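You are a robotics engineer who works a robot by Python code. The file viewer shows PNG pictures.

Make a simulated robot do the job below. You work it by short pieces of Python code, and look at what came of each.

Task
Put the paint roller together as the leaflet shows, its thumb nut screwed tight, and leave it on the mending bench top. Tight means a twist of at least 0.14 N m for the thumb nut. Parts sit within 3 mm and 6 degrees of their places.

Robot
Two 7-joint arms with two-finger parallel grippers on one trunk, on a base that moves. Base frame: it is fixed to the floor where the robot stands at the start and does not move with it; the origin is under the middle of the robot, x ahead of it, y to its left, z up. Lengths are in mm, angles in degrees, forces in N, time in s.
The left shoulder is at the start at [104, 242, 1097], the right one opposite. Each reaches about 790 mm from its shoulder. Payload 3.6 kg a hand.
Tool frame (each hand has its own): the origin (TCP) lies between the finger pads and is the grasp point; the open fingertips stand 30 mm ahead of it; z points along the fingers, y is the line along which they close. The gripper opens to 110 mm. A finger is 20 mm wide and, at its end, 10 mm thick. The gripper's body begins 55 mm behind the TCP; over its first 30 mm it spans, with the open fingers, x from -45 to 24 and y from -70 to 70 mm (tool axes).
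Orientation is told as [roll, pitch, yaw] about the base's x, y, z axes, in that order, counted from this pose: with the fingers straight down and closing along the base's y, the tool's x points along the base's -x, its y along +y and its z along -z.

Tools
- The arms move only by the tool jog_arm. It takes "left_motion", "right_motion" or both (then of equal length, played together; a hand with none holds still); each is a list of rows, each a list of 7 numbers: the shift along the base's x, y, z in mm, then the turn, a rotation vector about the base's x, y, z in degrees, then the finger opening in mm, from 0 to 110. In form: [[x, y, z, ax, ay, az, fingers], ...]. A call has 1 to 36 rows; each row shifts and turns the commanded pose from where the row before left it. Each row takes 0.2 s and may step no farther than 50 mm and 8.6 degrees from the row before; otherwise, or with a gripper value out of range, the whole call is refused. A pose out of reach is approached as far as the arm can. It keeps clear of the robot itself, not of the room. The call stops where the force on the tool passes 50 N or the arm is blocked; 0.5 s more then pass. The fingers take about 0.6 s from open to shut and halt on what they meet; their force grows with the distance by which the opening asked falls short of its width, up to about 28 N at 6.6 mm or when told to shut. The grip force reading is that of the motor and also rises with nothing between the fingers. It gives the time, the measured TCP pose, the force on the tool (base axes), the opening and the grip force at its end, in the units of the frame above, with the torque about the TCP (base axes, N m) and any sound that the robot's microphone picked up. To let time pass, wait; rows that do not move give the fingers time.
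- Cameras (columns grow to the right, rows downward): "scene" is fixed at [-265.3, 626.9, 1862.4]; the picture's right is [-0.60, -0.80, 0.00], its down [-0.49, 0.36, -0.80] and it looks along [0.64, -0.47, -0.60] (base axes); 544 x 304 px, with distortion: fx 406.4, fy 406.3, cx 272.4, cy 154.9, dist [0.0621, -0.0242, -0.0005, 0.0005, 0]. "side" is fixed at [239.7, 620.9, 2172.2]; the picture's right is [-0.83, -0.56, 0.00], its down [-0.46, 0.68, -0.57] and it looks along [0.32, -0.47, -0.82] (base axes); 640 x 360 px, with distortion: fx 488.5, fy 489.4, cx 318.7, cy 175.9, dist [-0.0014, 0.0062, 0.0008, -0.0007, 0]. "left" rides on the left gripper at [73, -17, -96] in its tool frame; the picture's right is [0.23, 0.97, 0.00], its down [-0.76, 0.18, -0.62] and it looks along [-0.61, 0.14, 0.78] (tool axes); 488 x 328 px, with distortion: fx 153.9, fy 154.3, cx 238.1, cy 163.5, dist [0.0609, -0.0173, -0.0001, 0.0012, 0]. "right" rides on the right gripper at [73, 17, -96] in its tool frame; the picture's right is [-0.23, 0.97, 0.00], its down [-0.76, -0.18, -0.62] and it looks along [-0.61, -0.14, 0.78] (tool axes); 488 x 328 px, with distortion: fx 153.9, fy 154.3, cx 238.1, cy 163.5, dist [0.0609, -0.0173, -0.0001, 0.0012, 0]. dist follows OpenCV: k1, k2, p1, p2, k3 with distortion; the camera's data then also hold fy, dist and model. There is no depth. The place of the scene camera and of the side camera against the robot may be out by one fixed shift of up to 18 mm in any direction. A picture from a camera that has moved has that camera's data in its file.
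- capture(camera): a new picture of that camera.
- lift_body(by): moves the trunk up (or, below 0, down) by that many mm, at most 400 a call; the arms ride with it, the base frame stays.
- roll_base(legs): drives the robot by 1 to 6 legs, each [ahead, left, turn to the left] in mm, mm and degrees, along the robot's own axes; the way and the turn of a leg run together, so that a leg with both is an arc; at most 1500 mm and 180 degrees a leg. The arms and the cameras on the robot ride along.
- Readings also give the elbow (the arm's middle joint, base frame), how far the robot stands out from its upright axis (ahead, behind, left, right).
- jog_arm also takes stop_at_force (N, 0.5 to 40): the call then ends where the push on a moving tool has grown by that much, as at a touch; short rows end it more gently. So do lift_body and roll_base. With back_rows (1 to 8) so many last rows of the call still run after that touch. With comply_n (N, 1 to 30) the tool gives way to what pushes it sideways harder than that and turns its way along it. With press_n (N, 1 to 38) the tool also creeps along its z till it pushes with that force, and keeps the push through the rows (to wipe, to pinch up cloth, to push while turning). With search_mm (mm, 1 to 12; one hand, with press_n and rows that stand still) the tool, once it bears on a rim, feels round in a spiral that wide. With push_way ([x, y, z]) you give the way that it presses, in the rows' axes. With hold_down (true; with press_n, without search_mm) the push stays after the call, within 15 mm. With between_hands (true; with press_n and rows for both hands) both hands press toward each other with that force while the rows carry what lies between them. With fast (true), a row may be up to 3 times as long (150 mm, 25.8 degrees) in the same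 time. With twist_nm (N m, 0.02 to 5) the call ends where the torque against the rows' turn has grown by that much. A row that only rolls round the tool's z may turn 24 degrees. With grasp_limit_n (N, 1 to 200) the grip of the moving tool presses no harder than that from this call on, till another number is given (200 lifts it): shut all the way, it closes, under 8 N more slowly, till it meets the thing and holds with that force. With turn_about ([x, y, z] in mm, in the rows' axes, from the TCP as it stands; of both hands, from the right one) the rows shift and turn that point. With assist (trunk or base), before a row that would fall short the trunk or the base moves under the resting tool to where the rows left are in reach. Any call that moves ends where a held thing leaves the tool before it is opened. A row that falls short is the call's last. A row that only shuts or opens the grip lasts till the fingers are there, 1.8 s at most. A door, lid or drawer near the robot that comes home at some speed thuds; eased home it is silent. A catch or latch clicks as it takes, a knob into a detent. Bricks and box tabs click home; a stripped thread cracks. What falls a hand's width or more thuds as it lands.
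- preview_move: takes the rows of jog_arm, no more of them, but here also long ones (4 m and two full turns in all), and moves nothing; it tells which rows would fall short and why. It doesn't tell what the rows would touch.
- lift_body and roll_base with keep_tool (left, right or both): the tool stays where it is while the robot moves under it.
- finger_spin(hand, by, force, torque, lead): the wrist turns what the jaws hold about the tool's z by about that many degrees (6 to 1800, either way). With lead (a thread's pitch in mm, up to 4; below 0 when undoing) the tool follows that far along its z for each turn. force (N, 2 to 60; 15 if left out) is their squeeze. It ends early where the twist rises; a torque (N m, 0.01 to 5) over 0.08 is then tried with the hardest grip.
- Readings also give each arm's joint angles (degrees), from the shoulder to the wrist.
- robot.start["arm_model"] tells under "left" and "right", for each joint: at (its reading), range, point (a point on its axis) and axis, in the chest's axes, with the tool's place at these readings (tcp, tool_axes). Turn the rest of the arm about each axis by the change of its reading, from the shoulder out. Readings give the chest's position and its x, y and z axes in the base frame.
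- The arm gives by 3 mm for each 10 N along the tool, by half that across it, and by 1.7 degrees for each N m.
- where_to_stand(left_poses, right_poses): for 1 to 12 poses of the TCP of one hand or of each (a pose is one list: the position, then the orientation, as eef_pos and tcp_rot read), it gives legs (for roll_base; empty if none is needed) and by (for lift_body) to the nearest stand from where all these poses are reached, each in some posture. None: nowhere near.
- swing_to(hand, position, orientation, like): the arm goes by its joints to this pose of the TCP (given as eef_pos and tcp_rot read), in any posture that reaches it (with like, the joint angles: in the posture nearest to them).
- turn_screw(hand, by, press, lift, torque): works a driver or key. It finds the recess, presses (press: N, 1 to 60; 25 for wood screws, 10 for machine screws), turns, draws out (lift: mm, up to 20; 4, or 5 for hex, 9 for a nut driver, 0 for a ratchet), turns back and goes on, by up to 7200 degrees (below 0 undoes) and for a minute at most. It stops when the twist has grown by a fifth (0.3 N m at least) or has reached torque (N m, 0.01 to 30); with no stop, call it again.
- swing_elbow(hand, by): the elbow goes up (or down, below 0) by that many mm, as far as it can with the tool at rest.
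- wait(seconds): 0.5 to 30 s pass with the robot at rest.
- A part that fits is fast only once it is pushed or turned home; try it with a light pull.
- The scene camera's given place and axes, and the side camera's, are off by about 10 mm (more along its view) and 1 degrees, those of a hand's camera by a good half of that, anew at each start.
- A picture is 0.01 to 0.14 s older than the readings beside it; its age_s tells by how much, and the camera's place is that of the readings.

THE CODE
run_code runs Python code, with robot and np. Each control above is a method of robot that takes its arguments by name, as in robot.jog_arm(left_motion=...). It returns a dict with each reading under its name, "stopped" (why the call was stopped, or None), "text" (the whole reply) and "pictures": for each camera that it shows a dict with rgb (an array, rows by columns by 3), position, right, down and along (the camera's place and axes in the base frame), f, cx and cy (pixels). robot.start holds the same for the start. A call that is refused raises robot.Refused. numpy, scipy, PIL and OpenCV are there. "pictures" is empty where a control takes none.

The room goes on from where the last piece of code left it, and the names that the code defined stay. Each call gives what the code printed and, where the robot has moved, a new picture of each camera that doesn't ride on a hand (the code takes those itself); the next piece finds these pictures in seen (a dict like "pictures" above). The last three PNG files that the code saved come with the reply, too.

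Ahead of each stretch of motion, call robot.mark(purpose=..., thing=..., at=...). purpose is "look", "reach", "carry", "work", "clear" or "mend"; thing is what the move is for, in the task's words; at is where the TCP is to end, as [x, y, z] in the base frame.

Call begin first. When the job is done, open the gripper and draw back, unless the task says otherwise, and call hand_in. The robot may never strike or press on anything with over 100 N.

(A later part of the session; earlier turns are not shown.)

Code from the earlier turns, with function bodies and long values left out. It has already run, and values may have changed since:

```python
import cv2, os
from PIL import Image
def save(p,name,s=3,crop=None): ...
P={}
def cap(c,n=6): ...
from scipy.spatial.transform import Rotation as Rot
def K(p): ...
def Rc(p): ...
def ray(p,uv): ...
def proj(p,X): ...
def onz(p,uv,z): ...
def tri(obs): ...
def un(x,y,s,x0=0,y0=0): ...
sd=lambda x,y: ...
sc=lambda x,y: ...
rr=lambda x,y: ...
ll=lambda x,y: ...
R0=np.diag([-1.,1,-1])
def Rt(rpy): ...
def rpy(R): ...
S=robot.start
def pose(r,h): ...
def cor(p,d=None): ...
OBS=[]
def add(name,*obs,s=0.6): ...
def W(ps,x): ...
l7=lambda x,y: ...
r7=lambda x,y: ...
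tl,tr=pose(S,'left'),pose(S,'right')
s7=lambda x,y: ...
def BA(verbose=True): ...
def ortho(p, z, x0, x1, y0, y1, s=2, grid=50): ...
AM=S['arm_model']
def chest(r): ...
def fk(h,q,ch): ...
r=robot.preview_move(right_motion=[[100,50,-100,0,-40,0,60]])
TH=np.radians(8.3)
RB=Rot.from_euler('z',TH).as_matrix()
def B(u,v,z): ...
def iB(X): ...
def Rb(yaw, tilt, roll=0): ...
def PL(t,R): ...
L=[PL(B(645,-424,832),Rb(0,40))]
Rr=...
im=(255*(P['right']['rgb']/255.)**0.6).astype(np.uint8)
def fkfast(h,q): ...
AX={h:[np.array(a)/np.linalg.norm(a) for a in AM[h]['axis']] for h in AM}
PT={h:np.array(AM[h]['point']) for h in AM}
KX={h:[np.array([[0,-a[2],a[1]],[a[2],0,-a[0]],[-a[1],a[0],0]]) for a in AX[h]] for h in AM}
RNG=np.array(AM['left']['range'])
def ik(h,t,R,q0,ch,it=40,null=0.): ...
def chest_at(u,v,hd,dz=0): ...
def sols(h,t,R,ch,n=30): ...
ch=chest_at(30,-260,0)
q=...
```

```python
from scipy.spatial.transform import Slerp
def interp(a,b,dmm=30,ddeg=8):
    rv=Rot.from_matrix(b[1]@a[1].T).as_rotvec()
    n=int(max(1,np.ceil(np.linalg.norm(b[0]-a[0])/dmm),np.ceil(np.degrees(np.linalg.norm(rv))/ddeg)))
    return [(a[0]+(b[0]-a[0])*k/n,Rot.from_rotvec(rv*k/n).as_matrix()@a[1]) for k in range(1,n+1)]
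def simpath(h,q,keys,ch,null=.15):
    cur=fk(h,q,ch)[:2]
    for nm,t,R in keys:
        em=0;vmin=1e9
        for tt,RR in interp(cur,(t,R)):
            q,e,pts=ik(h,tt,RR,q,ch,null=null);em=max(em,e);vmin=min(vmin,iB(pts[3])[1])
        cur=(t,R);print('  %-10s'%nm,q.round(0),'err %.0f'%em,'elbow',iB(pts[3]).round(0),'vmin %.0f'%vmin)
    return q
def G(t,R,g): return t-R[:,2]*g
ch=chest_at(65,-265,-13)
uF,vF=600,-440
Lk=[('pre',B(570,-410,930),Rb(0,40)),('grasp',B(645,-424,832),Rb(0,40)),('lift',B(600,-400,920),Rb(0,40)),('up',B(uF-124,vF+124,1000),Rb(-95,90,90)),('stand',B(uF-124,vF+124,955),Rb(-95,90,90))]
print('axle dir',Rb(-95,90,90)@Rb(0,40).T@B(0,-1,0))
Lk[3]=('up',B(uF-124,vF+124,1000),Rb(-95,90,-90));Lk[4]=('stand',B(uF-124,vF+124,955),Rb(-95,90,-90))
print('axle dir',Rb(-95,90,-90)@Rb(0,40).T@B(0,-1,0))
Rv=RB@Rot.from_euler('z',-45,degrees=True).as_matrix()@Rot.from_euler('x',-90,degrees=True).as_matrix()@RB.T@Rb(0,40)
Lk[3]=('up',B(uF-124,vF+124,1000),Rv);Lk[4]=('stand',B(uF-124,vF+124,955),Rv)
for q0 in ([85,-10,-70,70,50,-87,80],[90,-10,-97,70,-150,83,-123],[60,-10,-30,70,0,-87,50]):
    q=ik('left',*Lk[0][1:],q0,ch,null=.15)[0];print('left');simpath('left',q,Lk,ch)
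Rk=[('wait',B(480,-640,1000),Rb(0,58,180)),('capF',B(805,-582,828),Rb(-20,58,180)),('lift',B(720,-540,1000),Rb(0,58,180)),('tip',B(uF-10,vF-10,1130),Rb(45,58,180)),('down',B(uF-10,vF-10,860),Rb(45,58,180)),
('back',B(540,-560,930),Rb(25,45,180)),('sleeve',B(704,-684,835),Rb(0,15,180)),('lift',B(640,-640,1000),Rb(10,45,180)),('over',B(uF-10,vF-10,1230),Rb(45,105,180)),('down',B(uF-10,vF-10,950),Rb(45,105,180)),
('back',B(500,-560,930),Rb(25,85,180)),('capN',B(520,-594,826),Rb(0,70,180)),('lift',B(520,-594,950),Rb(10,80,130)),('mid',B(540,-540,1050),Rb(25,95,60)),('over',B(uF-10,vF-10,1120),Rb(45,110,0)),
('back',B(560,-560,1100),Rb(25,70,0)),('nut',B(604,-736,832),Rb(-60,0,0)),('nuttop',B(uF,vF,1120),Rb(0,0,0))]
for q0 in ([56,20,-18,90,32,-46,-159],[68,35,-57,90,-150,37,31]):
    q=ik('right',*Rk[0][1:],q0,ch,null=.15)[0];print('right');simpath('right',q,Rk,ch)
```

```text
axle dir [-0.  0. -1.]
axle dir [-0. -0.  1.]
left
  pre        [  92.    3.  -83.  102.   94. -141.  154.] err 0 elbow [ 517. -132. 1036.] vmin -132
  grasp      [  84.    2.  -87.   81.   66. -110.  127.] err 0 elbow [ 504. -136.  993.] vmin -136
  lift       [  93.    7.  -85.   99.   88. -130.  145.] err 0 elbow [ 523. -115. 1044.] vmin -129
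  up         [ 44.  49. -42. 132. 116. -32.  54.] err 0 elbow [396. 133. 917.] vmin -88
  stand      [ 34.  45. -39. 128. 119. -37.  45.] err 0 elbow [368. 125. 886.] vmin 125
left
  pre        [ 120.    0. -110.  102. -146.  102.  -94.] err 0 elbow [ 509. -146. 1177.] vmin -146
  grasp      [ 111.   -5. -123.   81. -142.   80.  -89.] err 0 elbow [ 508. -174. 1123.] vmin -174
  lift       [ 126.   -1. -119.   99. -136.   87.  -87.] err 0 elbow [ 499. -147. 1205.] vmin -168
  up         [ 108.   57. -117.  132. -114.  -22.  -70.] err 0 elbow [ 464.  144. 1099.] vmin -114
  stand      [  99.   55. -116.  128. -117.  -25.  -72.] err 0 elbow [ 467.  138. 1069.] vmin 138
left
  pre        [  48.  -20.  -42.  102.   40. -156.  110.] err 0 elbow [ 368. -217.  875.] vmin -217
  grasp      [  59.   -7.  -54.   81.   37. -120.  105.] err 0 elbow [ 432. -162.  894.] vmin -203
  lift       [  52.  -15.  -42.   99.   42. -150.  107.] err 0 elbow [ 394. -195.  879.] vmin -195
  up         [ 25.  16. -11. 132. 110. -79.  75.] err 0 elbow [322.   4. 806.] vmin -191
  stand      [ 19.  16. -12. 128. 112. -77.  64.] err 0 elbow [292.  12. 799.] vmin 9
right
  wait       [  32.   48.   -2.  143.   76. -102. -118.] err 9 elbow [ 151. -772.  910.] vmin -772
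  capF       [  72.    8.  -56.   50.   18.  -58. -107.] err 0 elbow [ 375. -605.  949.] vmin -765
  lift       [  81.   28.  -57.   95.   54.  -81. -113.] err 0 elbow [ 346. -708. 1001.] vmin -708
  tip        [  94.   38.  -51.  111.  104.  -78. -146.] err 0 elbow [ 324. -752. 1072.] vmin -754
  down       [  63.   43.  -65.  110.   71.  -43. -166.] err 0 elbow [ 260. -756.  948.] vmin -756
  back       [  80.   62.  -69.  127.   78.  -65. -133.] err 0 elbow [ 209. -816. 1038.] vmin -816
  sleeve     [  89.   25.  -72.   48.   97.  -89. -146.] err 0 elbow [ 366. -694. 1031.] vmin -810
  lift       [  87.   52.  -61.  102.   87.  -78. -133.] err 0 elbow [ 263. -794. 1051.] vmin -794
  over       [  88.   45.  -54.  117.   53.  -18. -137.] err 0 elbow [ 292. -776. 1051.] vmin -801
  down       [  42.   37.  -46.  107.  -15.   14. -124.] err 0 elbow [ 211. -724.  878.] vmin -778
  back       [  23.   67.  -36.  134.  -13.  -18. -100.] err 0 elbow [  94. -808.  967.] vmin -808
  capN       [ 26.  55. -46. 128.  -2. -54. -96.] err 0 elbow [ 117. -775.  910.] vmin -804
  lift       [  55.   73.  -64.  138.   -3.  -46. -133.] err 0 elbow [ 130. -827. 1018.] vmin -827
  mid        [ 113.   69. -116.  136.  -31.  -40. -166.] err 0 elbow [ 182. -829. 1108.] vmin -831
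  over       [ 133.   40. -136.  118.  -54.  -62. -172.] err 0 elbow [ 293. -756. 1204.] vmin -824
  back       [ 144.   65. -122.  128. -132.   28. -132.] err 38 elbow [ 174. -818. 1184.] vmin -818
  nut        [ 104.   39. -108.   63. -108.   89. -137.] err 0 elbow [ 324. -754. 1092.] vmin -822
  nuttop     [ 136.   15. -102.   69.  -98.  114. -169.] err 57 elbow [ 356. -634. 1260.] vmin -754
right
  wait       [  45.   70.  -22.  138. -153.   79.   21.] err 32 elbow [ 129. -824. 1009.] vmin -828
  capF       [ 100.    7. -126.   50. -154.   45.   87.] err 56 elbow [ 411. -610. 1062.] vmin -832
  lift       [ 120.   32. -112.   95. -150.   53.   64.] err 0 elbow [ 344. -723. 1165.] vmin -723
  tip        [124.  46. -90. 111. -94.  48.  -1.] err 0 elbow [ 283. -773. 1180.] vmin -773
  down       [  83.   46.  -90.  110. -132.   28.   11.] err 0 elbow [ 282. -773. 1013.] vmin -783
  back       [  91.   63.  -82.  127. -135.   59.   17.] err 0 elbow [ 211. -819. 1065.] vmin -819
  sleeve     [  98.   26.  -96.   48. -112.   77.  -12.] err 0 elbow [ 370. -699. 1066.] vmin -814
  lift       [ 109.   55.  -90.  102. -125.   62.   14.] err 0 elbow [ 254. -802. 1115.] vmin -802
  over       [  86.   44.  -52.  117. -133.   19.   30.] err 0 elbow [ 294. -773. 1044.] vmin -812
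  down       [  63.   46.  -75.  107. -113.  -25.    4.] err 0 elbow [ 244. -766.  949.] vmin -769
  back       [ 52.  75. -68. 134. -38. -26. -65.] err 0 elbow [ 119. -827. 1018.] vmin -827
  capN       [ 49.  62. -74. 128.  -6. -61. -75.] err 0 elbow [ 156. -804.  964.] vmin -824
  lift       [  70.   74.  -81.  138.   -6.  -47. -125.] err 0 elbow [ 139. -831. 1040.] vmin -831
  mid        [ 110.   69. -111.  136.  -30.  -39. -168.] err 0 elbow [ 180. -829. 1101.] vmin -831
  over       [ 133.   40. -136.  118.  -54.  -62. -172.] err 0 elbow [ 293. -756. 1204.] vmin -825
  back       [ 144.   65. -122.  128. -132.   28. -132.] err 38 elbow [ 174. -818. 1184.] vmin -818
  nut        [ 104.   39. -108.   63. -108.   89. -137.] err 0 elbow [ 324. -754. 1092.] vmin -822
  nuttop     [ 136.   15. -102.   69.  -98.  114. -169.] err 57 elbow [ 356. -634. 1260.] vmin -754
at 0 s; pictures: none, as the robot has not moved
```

```python
def wire(im,p,ps,lo,hi,s,x0,y0,col):
    C=[(x,y,z) for x in (lo[0],hi[0]) for y in (lo[1],hi[1]) for z in (lo[2],hi[2])]
    U=((proj(p,[W(ps,c) for c in C])-[x0,y0]+.5)*s).astype(int)
    for i in range(8):
        for j in (1,2,4):
            if not i&j: cv2.line(im,tuple(U[i]),tuple(U[i|j]),col,1)
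ims=[]
for c,ps,box in [('side',tr,(480,65,560,140)),('scene',tr,(400,75,480,150)),('side',tl,(235,255,315,330)),('scene',tl,(135,125,215,200))]:
    p=cor(P[c]);s=10
    im=cv2.resize(p['rgb'][box[1]:box[3],box[0]:box[2]],None,fx=s,fy=s,interpolation=cv2.INTER_CUBIC);im=(255*(im/255.)**0.7).astype(np.uint8)
    wire(im,p,ps,(-24,-55,-110),(24,55,-55),s,box[0],box[1],(255,0,0))
    wire(im,p,ps,(-45,-20,-120),(-24,20,-80),s,box[0],box[1],(0,0,255))
    wire(im,p,ps,(-10,55,0),(10,65,30),s,box[0],box[1],(255,255,0))
    ims.append(im)
Image.fromarray(np.vstack([np.hstack(ims[:2]),np.hstack(ims[2:])])).save('a.png')
p=cor(P['right'])
for uv in [(322,650),(1063,540),(222,785),(1165,690)]:
    o,d=ray(p,un(*uv,3));o=tr[1].T@(o-tr[0]);d=tr[1].T@d;print(o+d*(24-o[0])/d[0])
```

```text
[ 24.  -50.7 -56. ]
[ 24.   54.4 -56.4]
[ 24.  -50.6 -74.2]
[ 24.   52.6 -75. ]
at 0 s; pictures: a.png
```

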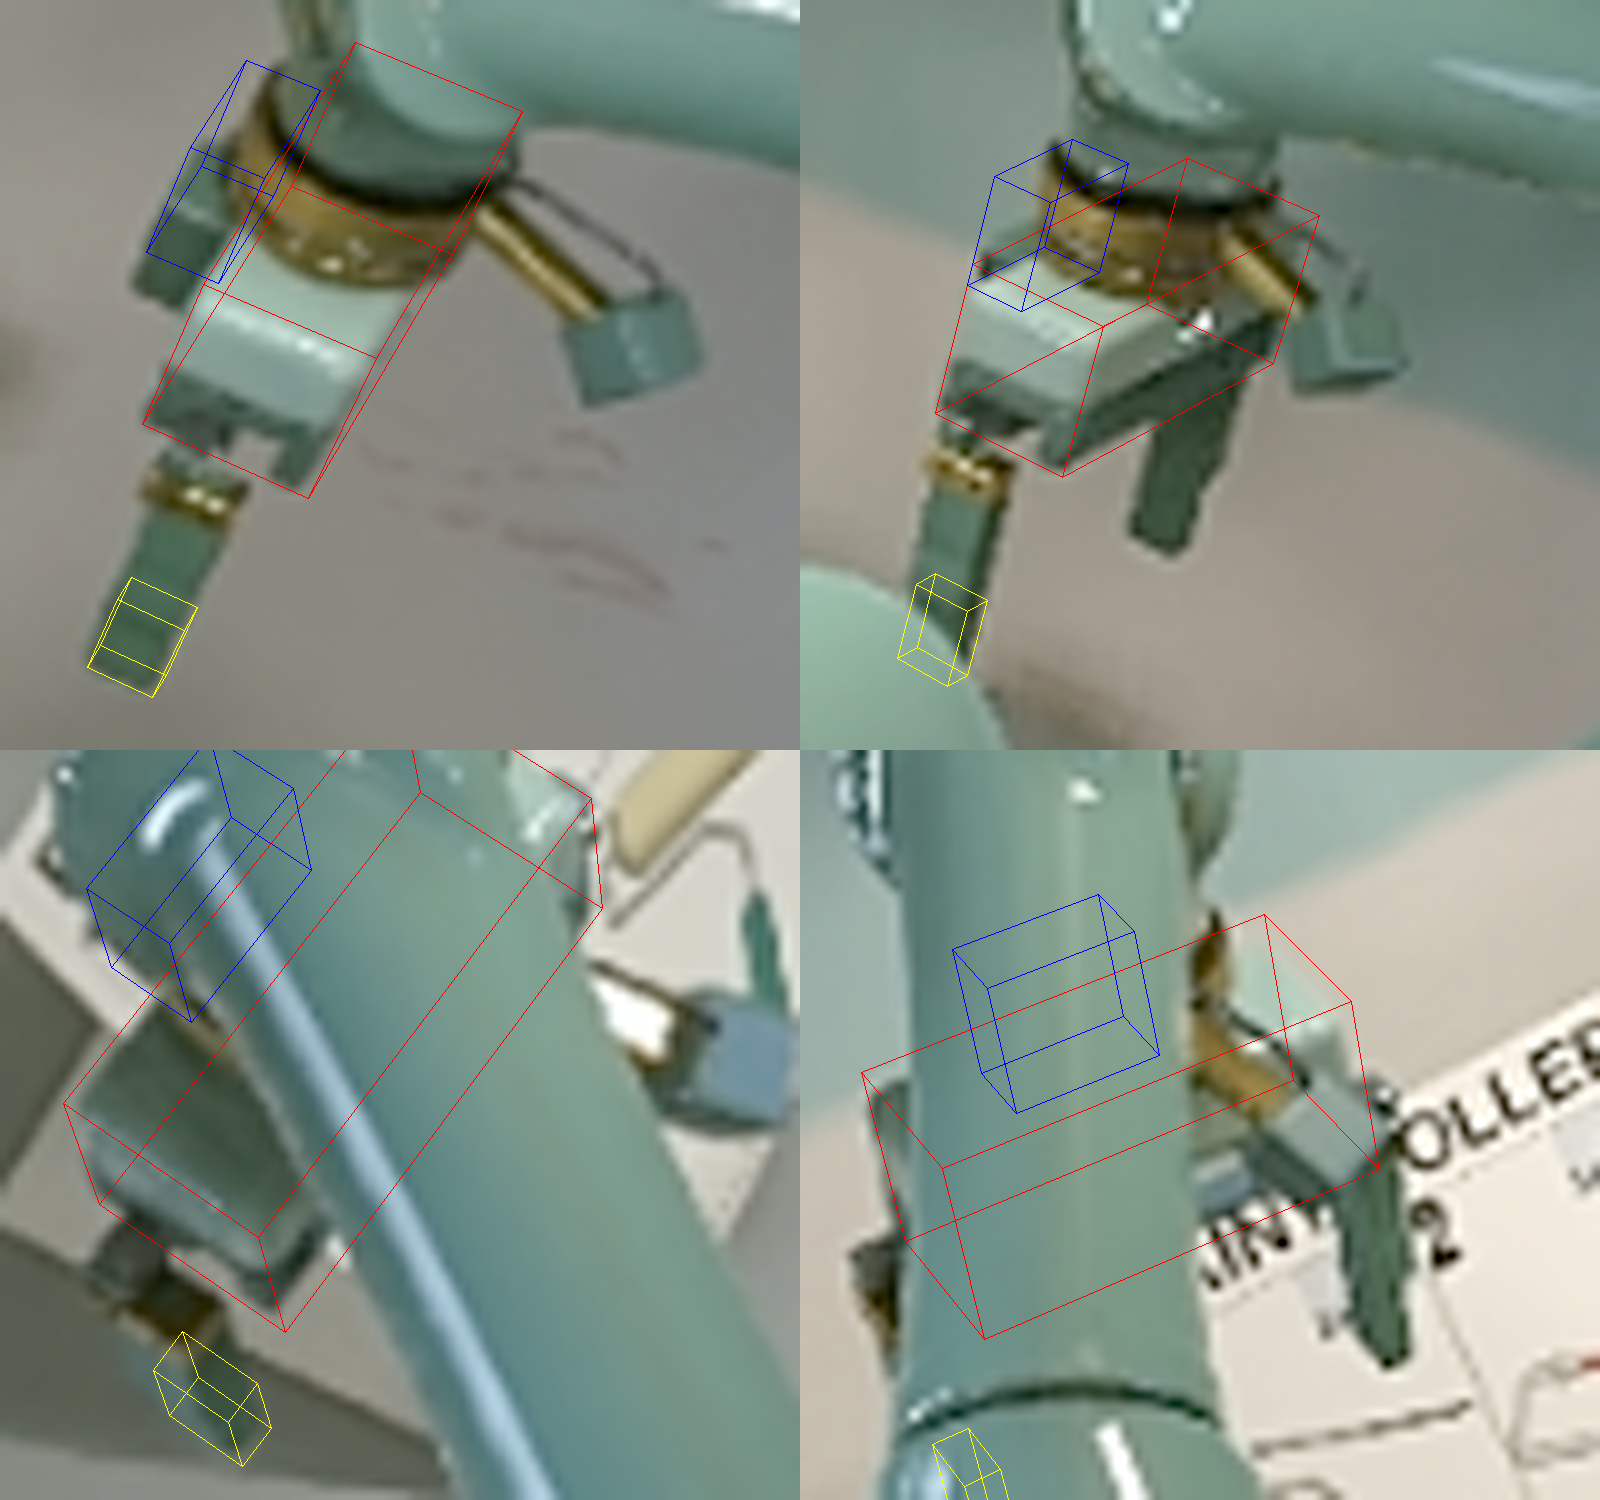

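```python
BU,BV,BH=85,-215,-12
ch=chest_at(BU,BV,BH)
uF,vF=630,-430
Lk=[('pre',B(585,-405,930),Rb(0,40)),('grasp',B(645,-424,832),Rb(0,40)),('lift',B(610,-400,920),Rb(0,40)),('up',B(uF-124,vF+124,1000),Rv),('stand',B(uF-124,vF+124,955),Rv)]
for q0 in ([85,-10,-70,70,50,-87,80],[90,-10,-97,70,-150,83,-123]):
    q=ik('left',*Lk[0][1:],q0,ch,null=.15)[0];print('left');simpath('left',q,Lk,ch)
Rk=[('wait',B(560,-600,1000),Rb(10,45,180)),('capF',B(805,-587,828),Rb(3,55,180)),('lift',B(720,-570,1000),Rb(25,55,180)),('tip',B(uF,vF-15,1130),Rb(70,55,180)),('down',B(uF,vF-15,860),Rb(70,55,180)),
('back',B(600,-560,930),Rb(45,45,180)),('sleeve',B(704,-684,835),Rb(0,15,180)),('lift',B(660,-640,1000),Rb(30,45,180)),('over',B(uF,vF-10,1230),Rb(70,105,180)),('down',B(uF,vF-10,970),Rb(70,105,180)),
('back',B(560,-560,930),Rb(55,85,180)),('capN',B(525,-606,826),Rb(45,70,180)),('lift',B(540,-594,950),Rb(50,80,230)),('mid',B(580,-540,1050),Rb(60,95,300)),('over',B(uF,vF-15,1120),Rb(70,110,360)),
('back',B(600,-560,1100),Rb(45,60,300)),('nut',B(604,-736,832),Rb(0,0,270)),('nuttop',B(uF,vF,1120),Rb(0,0,200))]
for q0 in ([80,35,-70,90,-150,37,31],[56,20,-50,90,52,-46,-130]):
    q=ik('right',*Rk[0][1:],q0,ch,null=.15)[0];print('right');simpath('right',q,Rk,ch)
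```

```text
left
  pre        [  64.  -17.  -56.   90.   65. -159.  135.] err 0 elbow [ 444. -159.  924.] vmin -159
  grasp      [  74.  -11.  -75.   70.   53. -114.  120.] err 0 elbow [ 479. -139.  956.] vmin -143
  lift       [  76.   -9.  -67.   88.   73. -145.  136.] err 0 elbow [ 490. -128.  965.] vmin -134
  up         [ 39.  29. -34. 126. 104. -50.  68.] err 0 elbow [406. 105. 855.] vmin -102
  stand      [ 33.  28. -34. 123. 107. -50.  57.] err 0 elbow [378. 105. 838.] vmin 105
left
  pre        [ 119.   -9. -109.   90. -144.  101.  -96.] err 0 elbow [ 510. -135. 1169.] vmin -135
  grasp      [ 108.  -15. -121.   70. -140.   83.  -94.] err 0 elbow [ 503. -165. 1106.] vmin -165
  lift       [ 123.  -10. -117.   88. -134.   89.  -91.] err 0 elbow [ 503. -138. 1188.] vmin -158
  up         [ 106.   47. -113.  126. -103.  -21.  -78.] err 0 elbow [ 508.  156. 1095.] vmin -106
  stand      [  98.   46. -113.  123. -109.  -24.  -79.] err 0 elbow [ 509.  151. 1063.] vmin 151
right
  wait       [  96.   73.  -74.  125. -130.   70.   15.] err 0 elbow [ 189. -782. 1090.] vmin -782
  capF       [  84.   29.  -84.   59. -139.   31.   26.] err 0 elbow [ 374. -654. 1004.] vmin -777
  lift       [ 102.   50.  -86.   88. -104.   44.  -10.] err 0 elbow [ 307. -735. 1095.] vmin -735
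  tip        [111.  43. -74.  86. -75.  78. -60.] err 0 elbow [ 335. -712. 1135.] vmin -737
  down       [ 79.  44. -77.  87. -77.  55. -75.] err 0 elbow [ 315. -711. 1002.] vmin -723
  back       [ 90.  64. -79. 105. -95.  56. -37.] err 0 elbow [ 238. -767. 1065.] vmin -767
  sleeve     [  97.   35.  -95.   52. -112.   77.  -16.] err 0 elbow [ 369. -680. 1066.] vmin -763
  lift       [101.  60. -80.  88. -97.  64. -34.] err 0 elbow [ 262. -760. 1095.] vmin -760
  over       [ 83.  39. -42.  91. -47.  49. -69.] err 0 elbow [ 338. -703. 1029.] vmin -762
  down       [  51.   33.  -37.   84.  -49.   64. -107.] err 0 elbow [ 283. -664.  898.] vmin -702
  back       [ 35.  60. -28. 101. -50.  51. -96.] err 0 elbow [ 164. -749.  952.] vmin -749
  capN       [ 22.  67. -29. 102. -54.  39. -93.] err 0 elbow [ 121. -758.  969.] vmin -758
  lift       [ 35.  74. -32. 107. -40.  43. -45.] err 0 elbow [ 134. -774. 1012.] vmin -774
  mid        [ 60.  64. -45. 102. -30.  49.  23.] err 0 elbow [ 204. -764. 1004.] vmin -774
  over       [ 76.  46. -58.  93. -15.  48.  73.] err 0 elbow [ 305. -719. 1003.] vmin -761
  back       [109.  67. -78. 104. -77.  57.  81.] err 0 elbow [ 223. -774. 1116.] vmin -774
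  nut        [ 101.   47. -102.   63. -113.   92.   66.] err 0 elbow [ 321. -725. 1083.] vmin -773
  nuttop     [ 135.   14. -104.   64. -102.  122.   14.] err 0 elbow [ 387. -577. 1253.] vmin -726
right
  wait       [  68.   67.  -40.  125.   91.  -84. -126.] err 0 elbow [ 201. -773. 1034.] vmin -773
  capF       [  76.   28.  -68.   59.   55.  -37. -146.] err 0 elbow [ 367. -646.  976.] vmin -765
  lift       [  94.   49.  -74.   88.   96.  -51. -166.] err 0 elbow [ 309. -733. 1068.] vmin -733
  tip        [  83.   21.  -21.   86.  132. -123. -165.] err 0 elbow [ 395. -631. 1018.] vmin -720
  down       [  48.   -8.   13.   93.  115. -159. -172.] err 35 elbow [ 337. -479.  857.] vmin -621
  back       [  47.   15.    6.  105.  106. -138. -164.] err 19 elbow [ 305. -595.  864.] vmin -595
  sleeve     [  73.   23.  -27.   52.   72. -108. -152.] err 0 elbow [ 373. -634.  972.] vmin -644
  lift       [  66.   38.  -17.   88.  102. -106. -166.] err 0 elbow [ 308. -700.  966.] vmin -700
  over       [  76.  -15.   26.   91.  118. -123. -172.] err 0 elbow [ 426. -462.  978.] vmin -694
  down       [  55.  -21.   43.   85.  144. -163. -172.] err 32 elbow [ 366. -427.  889.] vmin -447
  back       [  44.   -9.   43.  101.  139. -160. -172.] err 17 elbow [ 316. -482.  841.] vmin -482
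  capN       [  35.   -5.   46.  106.  132. -164. -172.] err 34 elbow [ 268. -495.  814.] vmin -495
  lift       [  33.   13.   28.  107.  126. -120. -140.] err 3 elbow [ 239. -580.  821.] vmin -580
  mid        [ 42.  23.   8. 102. 133. -91. -81.] err 0 elbow [ 266. -630.  859.] vmin -631
  over       [ 54.  11.  -3.  93. 134. -80. -29.] err 0 elbow [ 340. -575.  882.] vmin -630
  back       [  66.   40.  -11.  104.  119. -105.  -43.] err 0 elbow [ 301. -708.  972.] vmin -708
  nut        [  78.   43.  -55.   63.  106. -117.  -50.] err 0 elbow [ 316. -713. 1006.] vmin -739
  nuttop     [ 128.   15.  -90.   64.  158. -134.  -71.] err 0 elbow [ 400. -584. 1224.] vmin -716
at 0 s; pictures: none, as the robot has not moved
```

```python
BU,BV,BH=85,-195,-12
ch=chest_at(BU,BV,BH)
Rn=RB@Rot.from_euler('z',BH,degrees=True).as_matrix();tn=B(BU,BV,0)
b0=S['robot x, y, heading'];Rb0=Rot.from_euler('z',b0[2],degrees=True).as_matrix();t0=np.array([b0[0],b0[1],0])
def now(t,R): return Rb0@Rn.T@(t-tn)+t0,Rb0@Rn.T@R
preL=(B(600,-405,925),Rb(0,37));preR=(B(640,-610,1000),Rb(8,45,180))
SW={}
for h,ps,q0 in [('left',preL,[119,-9,-109,90,-144,101,-96]),('right',preR,[90,50,-75,105,-130,60,15])]:
    t,R=now(*ps);q,e,pts=ik(h,t,R,q0,chest(S),null=.05);SW[h]=(t,R,q)
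    print(h,t,rpy(R),q,e,'elbow after roll',iB(fk(h,q,ch)[2][3]))
    qa=np.array(S[h+'_joint angles'])
    for s in np.linspace(0,1,9):
        o=fk(h,qa+(q-qa)*s,chest(S));print('   tcp',iB(o[0]).round(0),'wrist',iB(o[2][5]).round(0),'elbow',iB(o[2][3]).round(0))
```

```text
left [548.5 -98.7 925. ] [  0.  -37.   11.8] [ 117.2  -11.5 -108.5   81.2 -139.3   97.2 -101.1] 0.01347938813247292 elbow after roll [ 505.6 -128.3 1158.8]
   tcp [ 594.  273. 1140.] wrist [ 594.  273. 1330.] elbow [ 358.  405. 1226.]
   tcp [ 614.  228. 1122.] wrist [ 603.  203. 1310.] elbow [ 381.  370. 1230.]
   tcp [ 630.  178. 1101.] wrist [ 603.  134. 1283.] elbow [ 400.  333. 1230.]
   tcp [ 638.  124. 1077.] wrist [ 594.   68. 1252.] elbow [ 415.  293. 1225.]
   tcp [ 639.   67. 1050.] wrist [ 575.    5. 1218.] elbow [ 426.  253. 1217.]
   tcp [ 629.    6. 1020.] wrist [ 548.  -52. 1182.] elbow [ 431.  212. 1205.]
   tcp [608. -56. 989.] wrist [ 511. -103. 1145.] elbow [ 431.  171. 1191.]
   tcp [ 575. -118.  957.] wrist [ 466. -147. 1110.] elbow [ 426.  132. 1176.]
   tcp [ 528. -177.  925.] wrist [ 414. -184. 1077.] elbow [ 415.   94. 1159.]
right [ 629.5 -291.2 1000. ] [   0.    45.  -160.2] [  97.5   62.5  -75.4  104.9 -127.5   68.3    7.3] 0.008411266851228933 elbow after roll [ 246.6 -745.9 1086.7]
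   tcp [ 262. -505. 1106.] wrist [ 263. -505. 1296.] elbow [ -24. -466. 1309.]
   tcp [ 312. -600. 1095.] wrist [ 250. -542. 1265.] elbow [ -37. -499. 1263.]
   tcp [ 371. -659. 1114.] wrist [ 252. -565. 1228.] elbow [ -35. -526. 1215.]
   tcp [ 433. -660. 1147.] wrist [ 269. -573. 1191.] elbow [ -18. -547. 1170.]
   tcp [ 486. -597. 1169.] wrist [ 299. -567. 1159.] elbow [  11. -561. 1131.]
   tcp [ 521. -498. 1154.] wrist [ 337. -545. 1136.] elbow [  51. -567. 1101.]
   tcp [ 537. -408. 1098.] wrist [ 378. -509. 1125.] elbow [  98. -566. 1083.]
   tcp [ 552. -368. 1031.] wrist [ 417. -462. 1125.] elbow [ 148. -556. 1078.]
   tcp [ 581. -379. 1000.] wrist [ 449. -406. 1134.] elbow [ 197. -539. 1087.]
at 0 s; pictures: none, as the robot has not moved
```

```python
preL=(B(565,-385,1050),Rb(0,37))
t,R=now(*preL);q,e,pts=ik('left',t,R,[125,0,-109,90,-140,105,-96],chest(S),null=.05);SW['left']=(t,R,q)
print(q,e)
qa=np.array(S['left_joint angles']);worst=1e9
for s in np.linspace(0,1,21):
    o=fk('left',qa+(q-qa)*s,chest(S))
    for c in [(0,70,30),(0,-70,30),(100,-17,-96),(0,70,-55),(0,-70,-55)]:
        x=iB(W(o[:2],c));a=np.array([576,800.]);b=np.array([727,1062.]);k=np.clip((x[[0,2]]-a)@(b-a)/((b-a)@(b-a)),0,1)
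        worst=min(worst,np.linalg.norm(x[[0,2]]-a-k*(b-a)))
print('clearance to leaflet',worst)
def show(r):
    print('t',r.get('time'),'stopped:',r['stopped'])
    for h in ['left','right']:
        if h+'_eef_pos' in r: print(' ',h,'uvz',iB(r[h+'_eef_pos']),'rot',r[h+'_tcp_rot'],'F',r[h+'_contact_force'],'T',r[h+'_torque'],'gap',r[h+'_finger_gap'],r[h+'_gripper_force'],'\n     q',r[h+'_joint angles'],'elb',iB(r[h+'_elbow']).round(0))
    for k in r:
        if not k.startswith(('left_','right_')) and k not in('text','pictures','time','stopped','chest axes','stands out','trunk travel left (down, up)','robot x, y, heading','chest position'): print('  *',k,r[k])
    global last; last=r
if worst>35:
    robot.mark(purpose='reach',thing='paint roller frame',at=[float(x) for x in t])
    r=robot.swing_to(hand='left',position=[float(x) for x in t],orientation=[float(x) for x in rpy(R)],like=[float(x) for x in q]);show(r)
    t,R,q=SW['right']
    robot.mark(purpose='reach',thing='first end cap',at=[float(x) for x in t])
    r=robot.swing_to(hand='right',position=[float(x) for x in t],orientation=[float(x) for x in rpy(R)],like=[float(x) for x in q]);show(r)
    print(r['text'])
```

```text
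[ 133.3   -7.  -100.1   88.6 -129.3  106.2 -107.6] 0.0102904465307839
clearance to leaflet 69.76657536569067
t 4.8 stopped: None
  left uvz [ 492.4 -158.9 1049.4] rot [0.3, -36.8, 11.7] F [-0.1, 0.0, 0.9] T [0.01, -0.02, -0.01] gap 110.0 0.0 
     q [136.0, -7.6, -102.3, 88.4, -125.0, 103.1, -106.2] elb [ 386.  118. 1253.]
  right uvz [ 263.6 -506.4 1105. ] rot [0.0, 0.0, 0.1] F [0.1, 1.1, -0.1] T [-0.02, 0.01, -0.02] gap 110.1 0.0 
     q [36.9, 136.3, -18.0, 114.3, 164.2, -100.8, 35.7] elb [ -24. -464. 1308.]
t 11.1 stopped: None
  left uvz [ 492.3 -158.6 1049.7] rot [-0.1, -37.1, 11.9] F [0.1, 0.5, -0.3] T [0.0, 0.01, 0.03] gap 110.0 0.1 
     q [134.9, -7.2, -101.6, 88.8, -126.7, 103.9, -106.1] elb [ 390.  118. 1251.]
  right uvz [ 581.8 -379.3  999.6] rot [0.0, 45.2, -160.2] F [0.1, -1.3, 0.2] T [0.0, 0.01, 0.02] gap 110.1 0.1 
     q [95.8, 62.4, -73.3, 105.1, -128.1, 69.0, 6.9] elb [ 198. -540. 1081.]
time: 11.1
left_eef_pos: [510.0, -85.9, 1049.7]
left_tcp_rot: [-0.1, -37.1, 11.9]
left_contact_force: [0.1, 0.5, -0.3]
left_torque: [0.0, 0.01, 0.03]
left_finger_gap: 110.0
left_gripper_force: 0.1
left_joint angles: [134.9, -7.2, -101.6, 88.8, -126.7, 103.9, -106.1]
left_elbow: [369.0, 172.7, 1251.4]
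right_eef_pos: [630.5, -291.3, 999.6]
right_tcp_rot: [0.0, 45.2, -160.2]
right_contact_force: [0.1, -1.3, 0.2]
right_torque: [0.0, 0.01, 0.02]
right_finger_gap: 110.1
right_gripper_force: 0.1
right_joint angles: [95.8, 62.4, -73.3, 105.1, -128.1, 69.0, 6.9]
right_elbow: [273.8, -506.2, 1081.0]
trunk travel left (down, up): [-215.0, 548.0]
robot x, y, heading: [1.4, 1.5, -0.2]
stands out: [678.0, 270.0, 301.0, 577.0]
chest position: [85.5, 0.5, 1100.5]
chest axes: [[0.972, 0.0001, -0.235], [0.0, 1.0, 0.0002], [0.235, -0.0002, 0.972]]
at 11 s; pictures: scene, side
```

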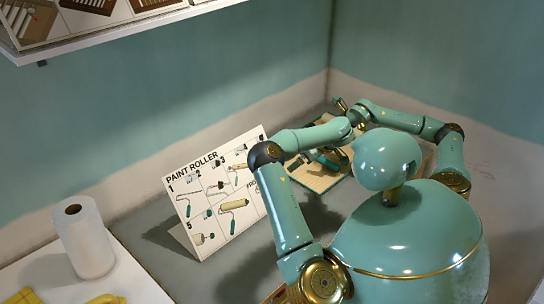

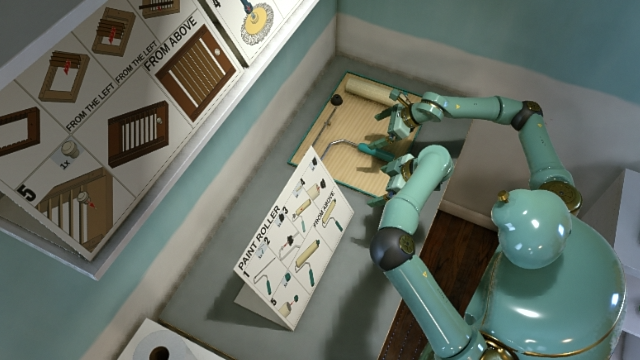

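```python
def snap(c,n=4):
    rs=[robot.capture(camera=c) for i in range(n)]
    ps=[r['pictures'][c] for r in rs]
    p=dict(ps[-1]); p['rgb']=np.mean([q['rgb'].astype(float) for q in ps],0).round().astype(np.uint8);p['cam']=c
    if c in('left','right'): p['tool']=pose(last,c)
    p['L']=pose(last,'left');p['R']=pose(last,'right')
    return p
def gam(p,g=.75): return (255*(p['rgb']/255.)**g).astype(np.uint8)
L1,R1=snap('left'),snap('right');SC1=snap('scene');SD1=snap('side')
for p in (L1,R1): print(p['tool'][1].T@(p['position']-p['tool'][0]),np.round(Rc(p)@p['tool'][1]*1000,1))
save(gam(L1),'a.png',3);save(gam(R1),'b.png',3);save(SC1,'c.png',10,(155,120,295,265))
```

```text
[ 73.7 -17.2 -96. ] [[ 226.3  974.1    0.3]
 [-761.6  177.2 -623.3]
 [-607.2  140.8  782. ]]
[ 73.6  17.4 -96. ] [[-227.3  973.8    2. ]
 [-761.9 -176.6 -623.2]
 [-606.5 -143.2  782.1]]
at 11 s; pictures: a.png, b.png, c.png
```

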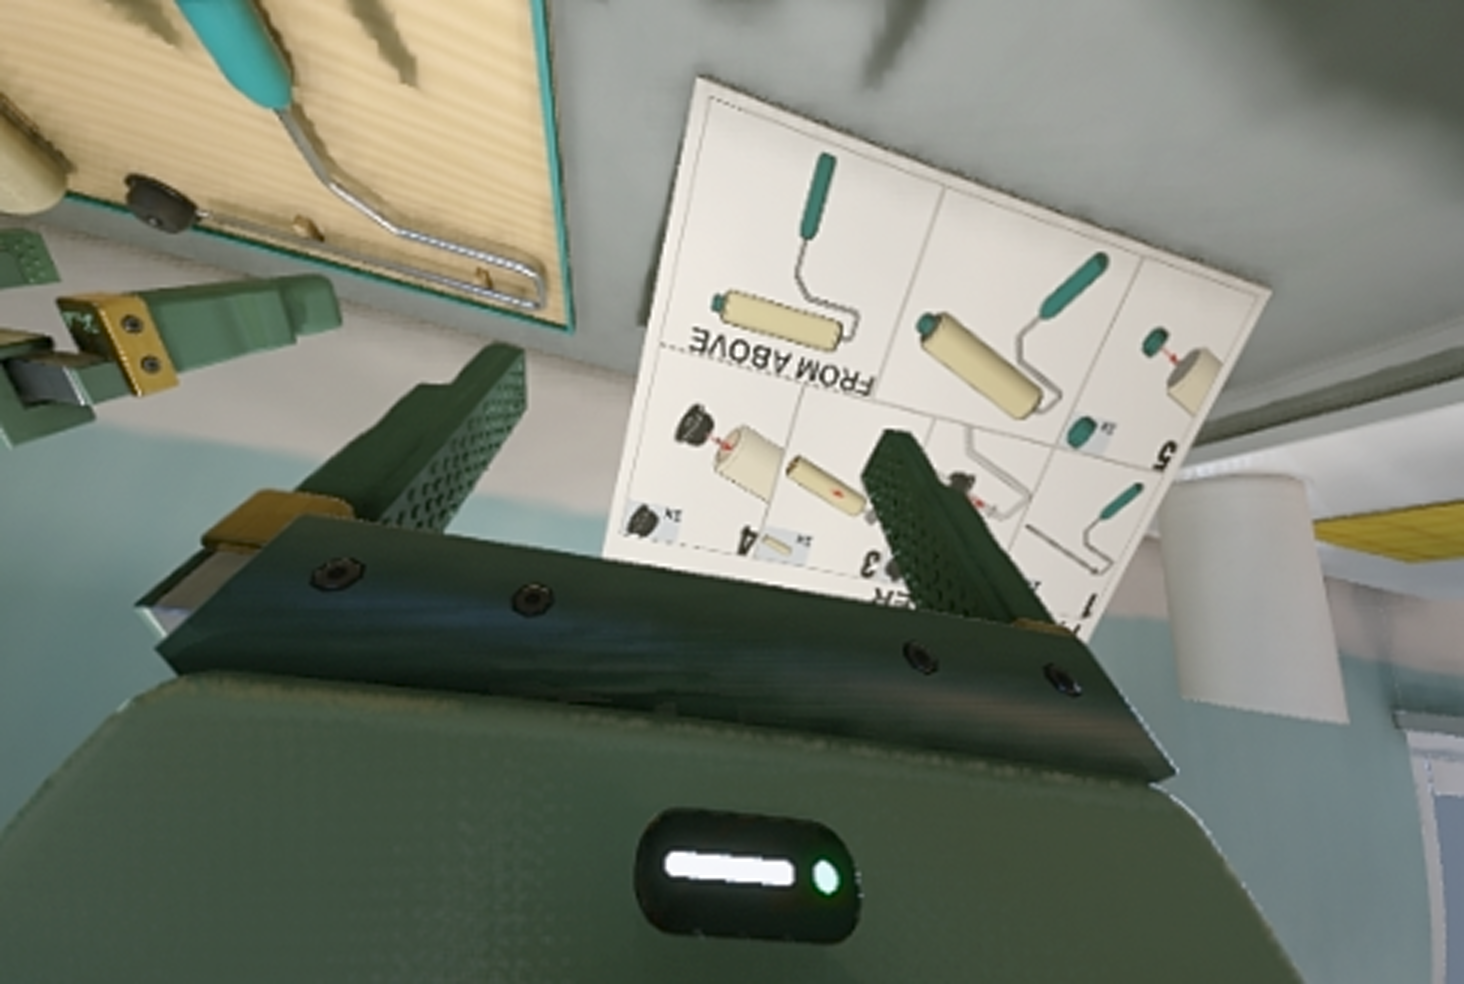

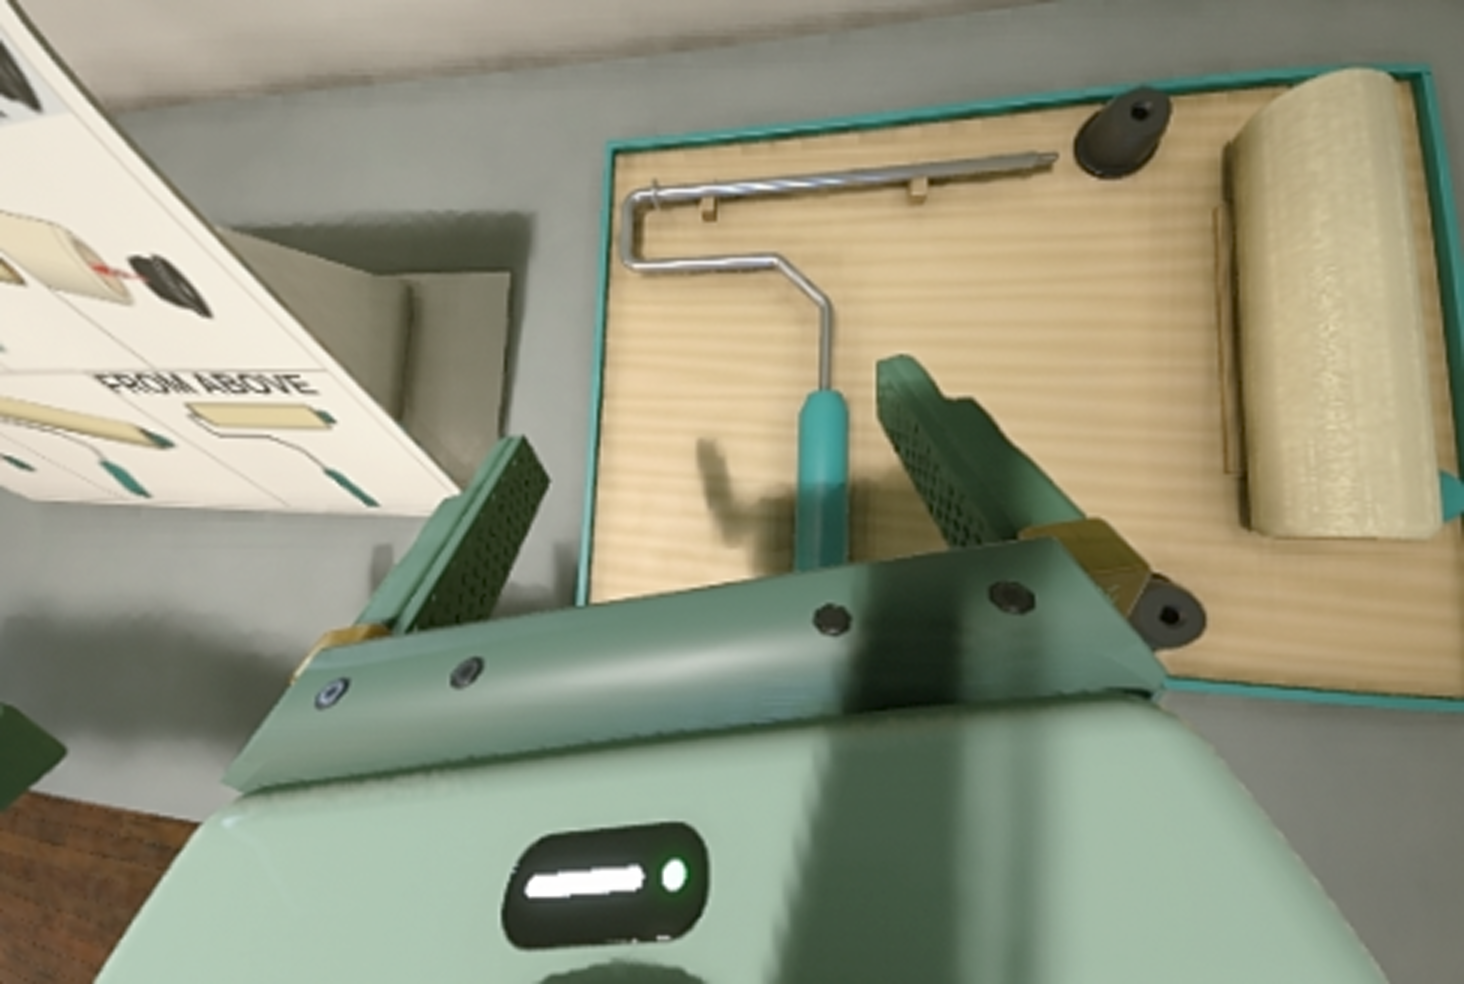

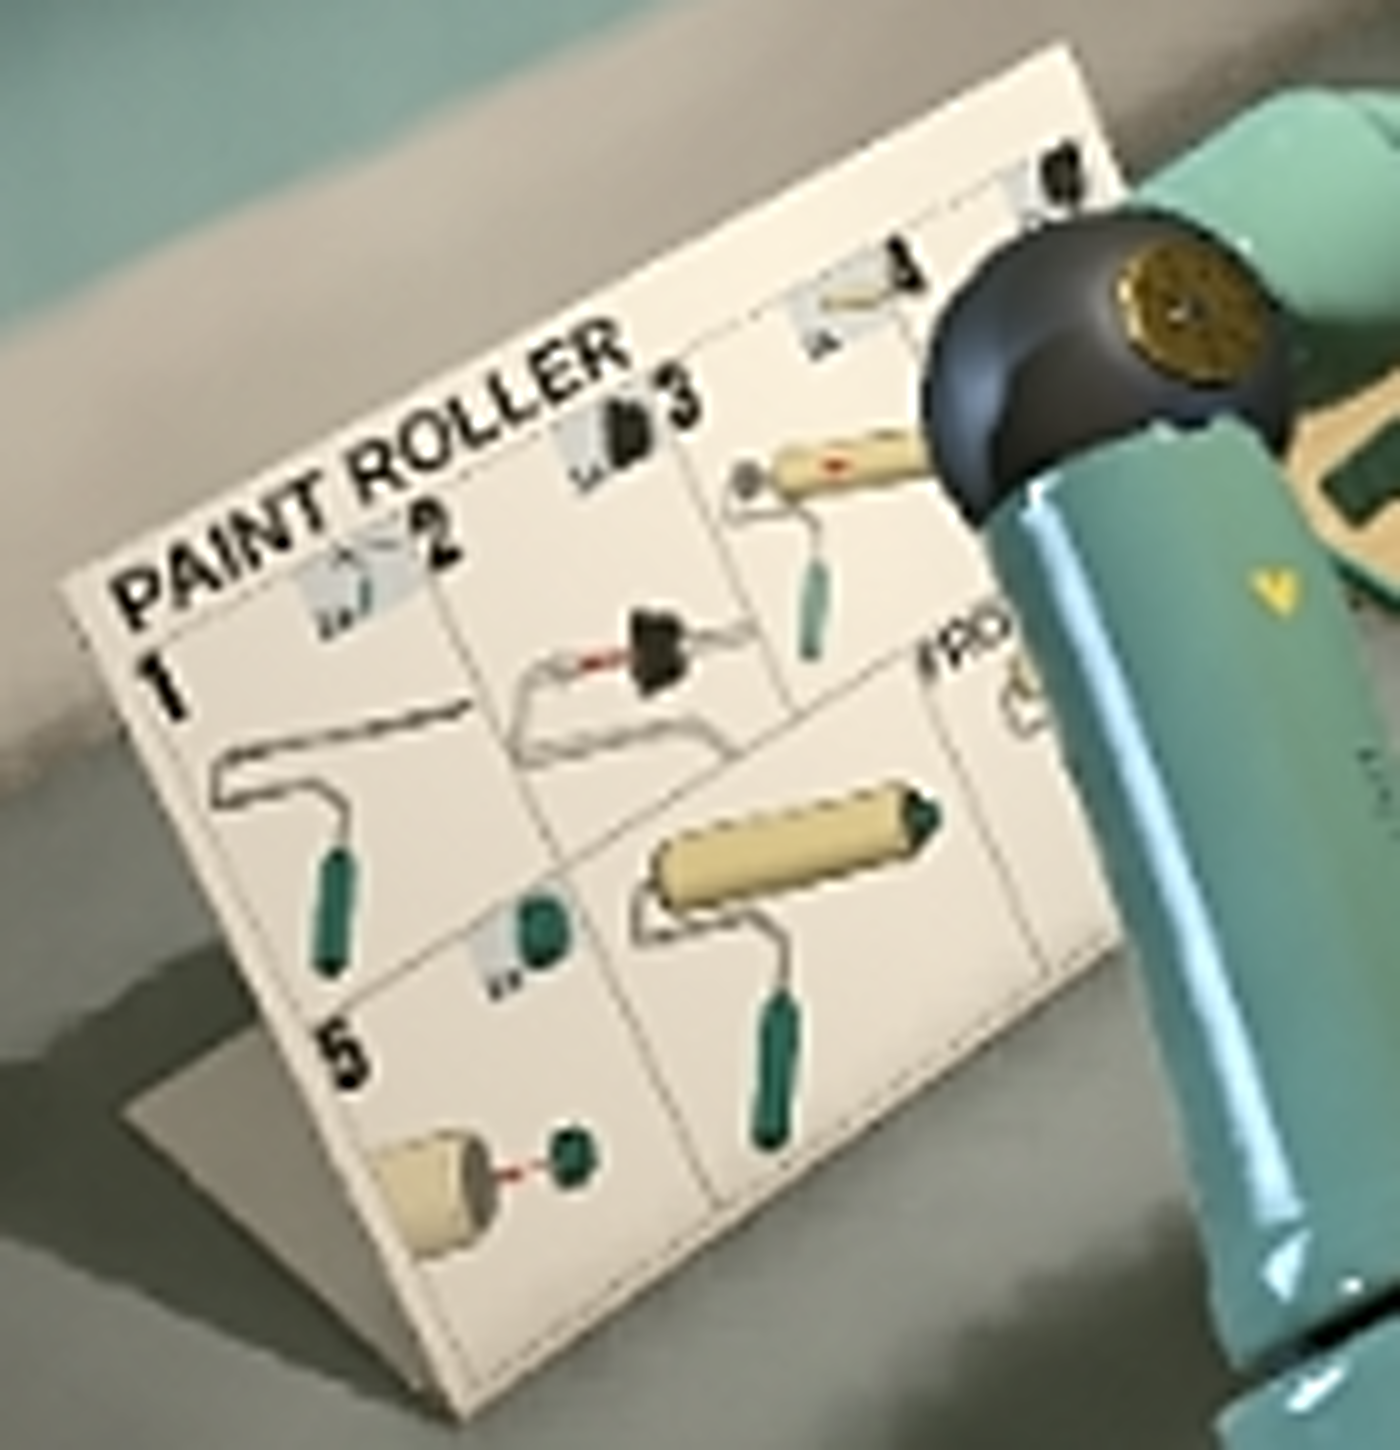

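```python
save(gam(R1),'a.png',8,(190,15,400,145));save(gam(L1),'b.png',8,(0,0,200,120));save(gam(R1,.6),'c.png',7,(330,10,488,245))
```

```text
at 11 s; pictures: a.png, b.png, c.png
```

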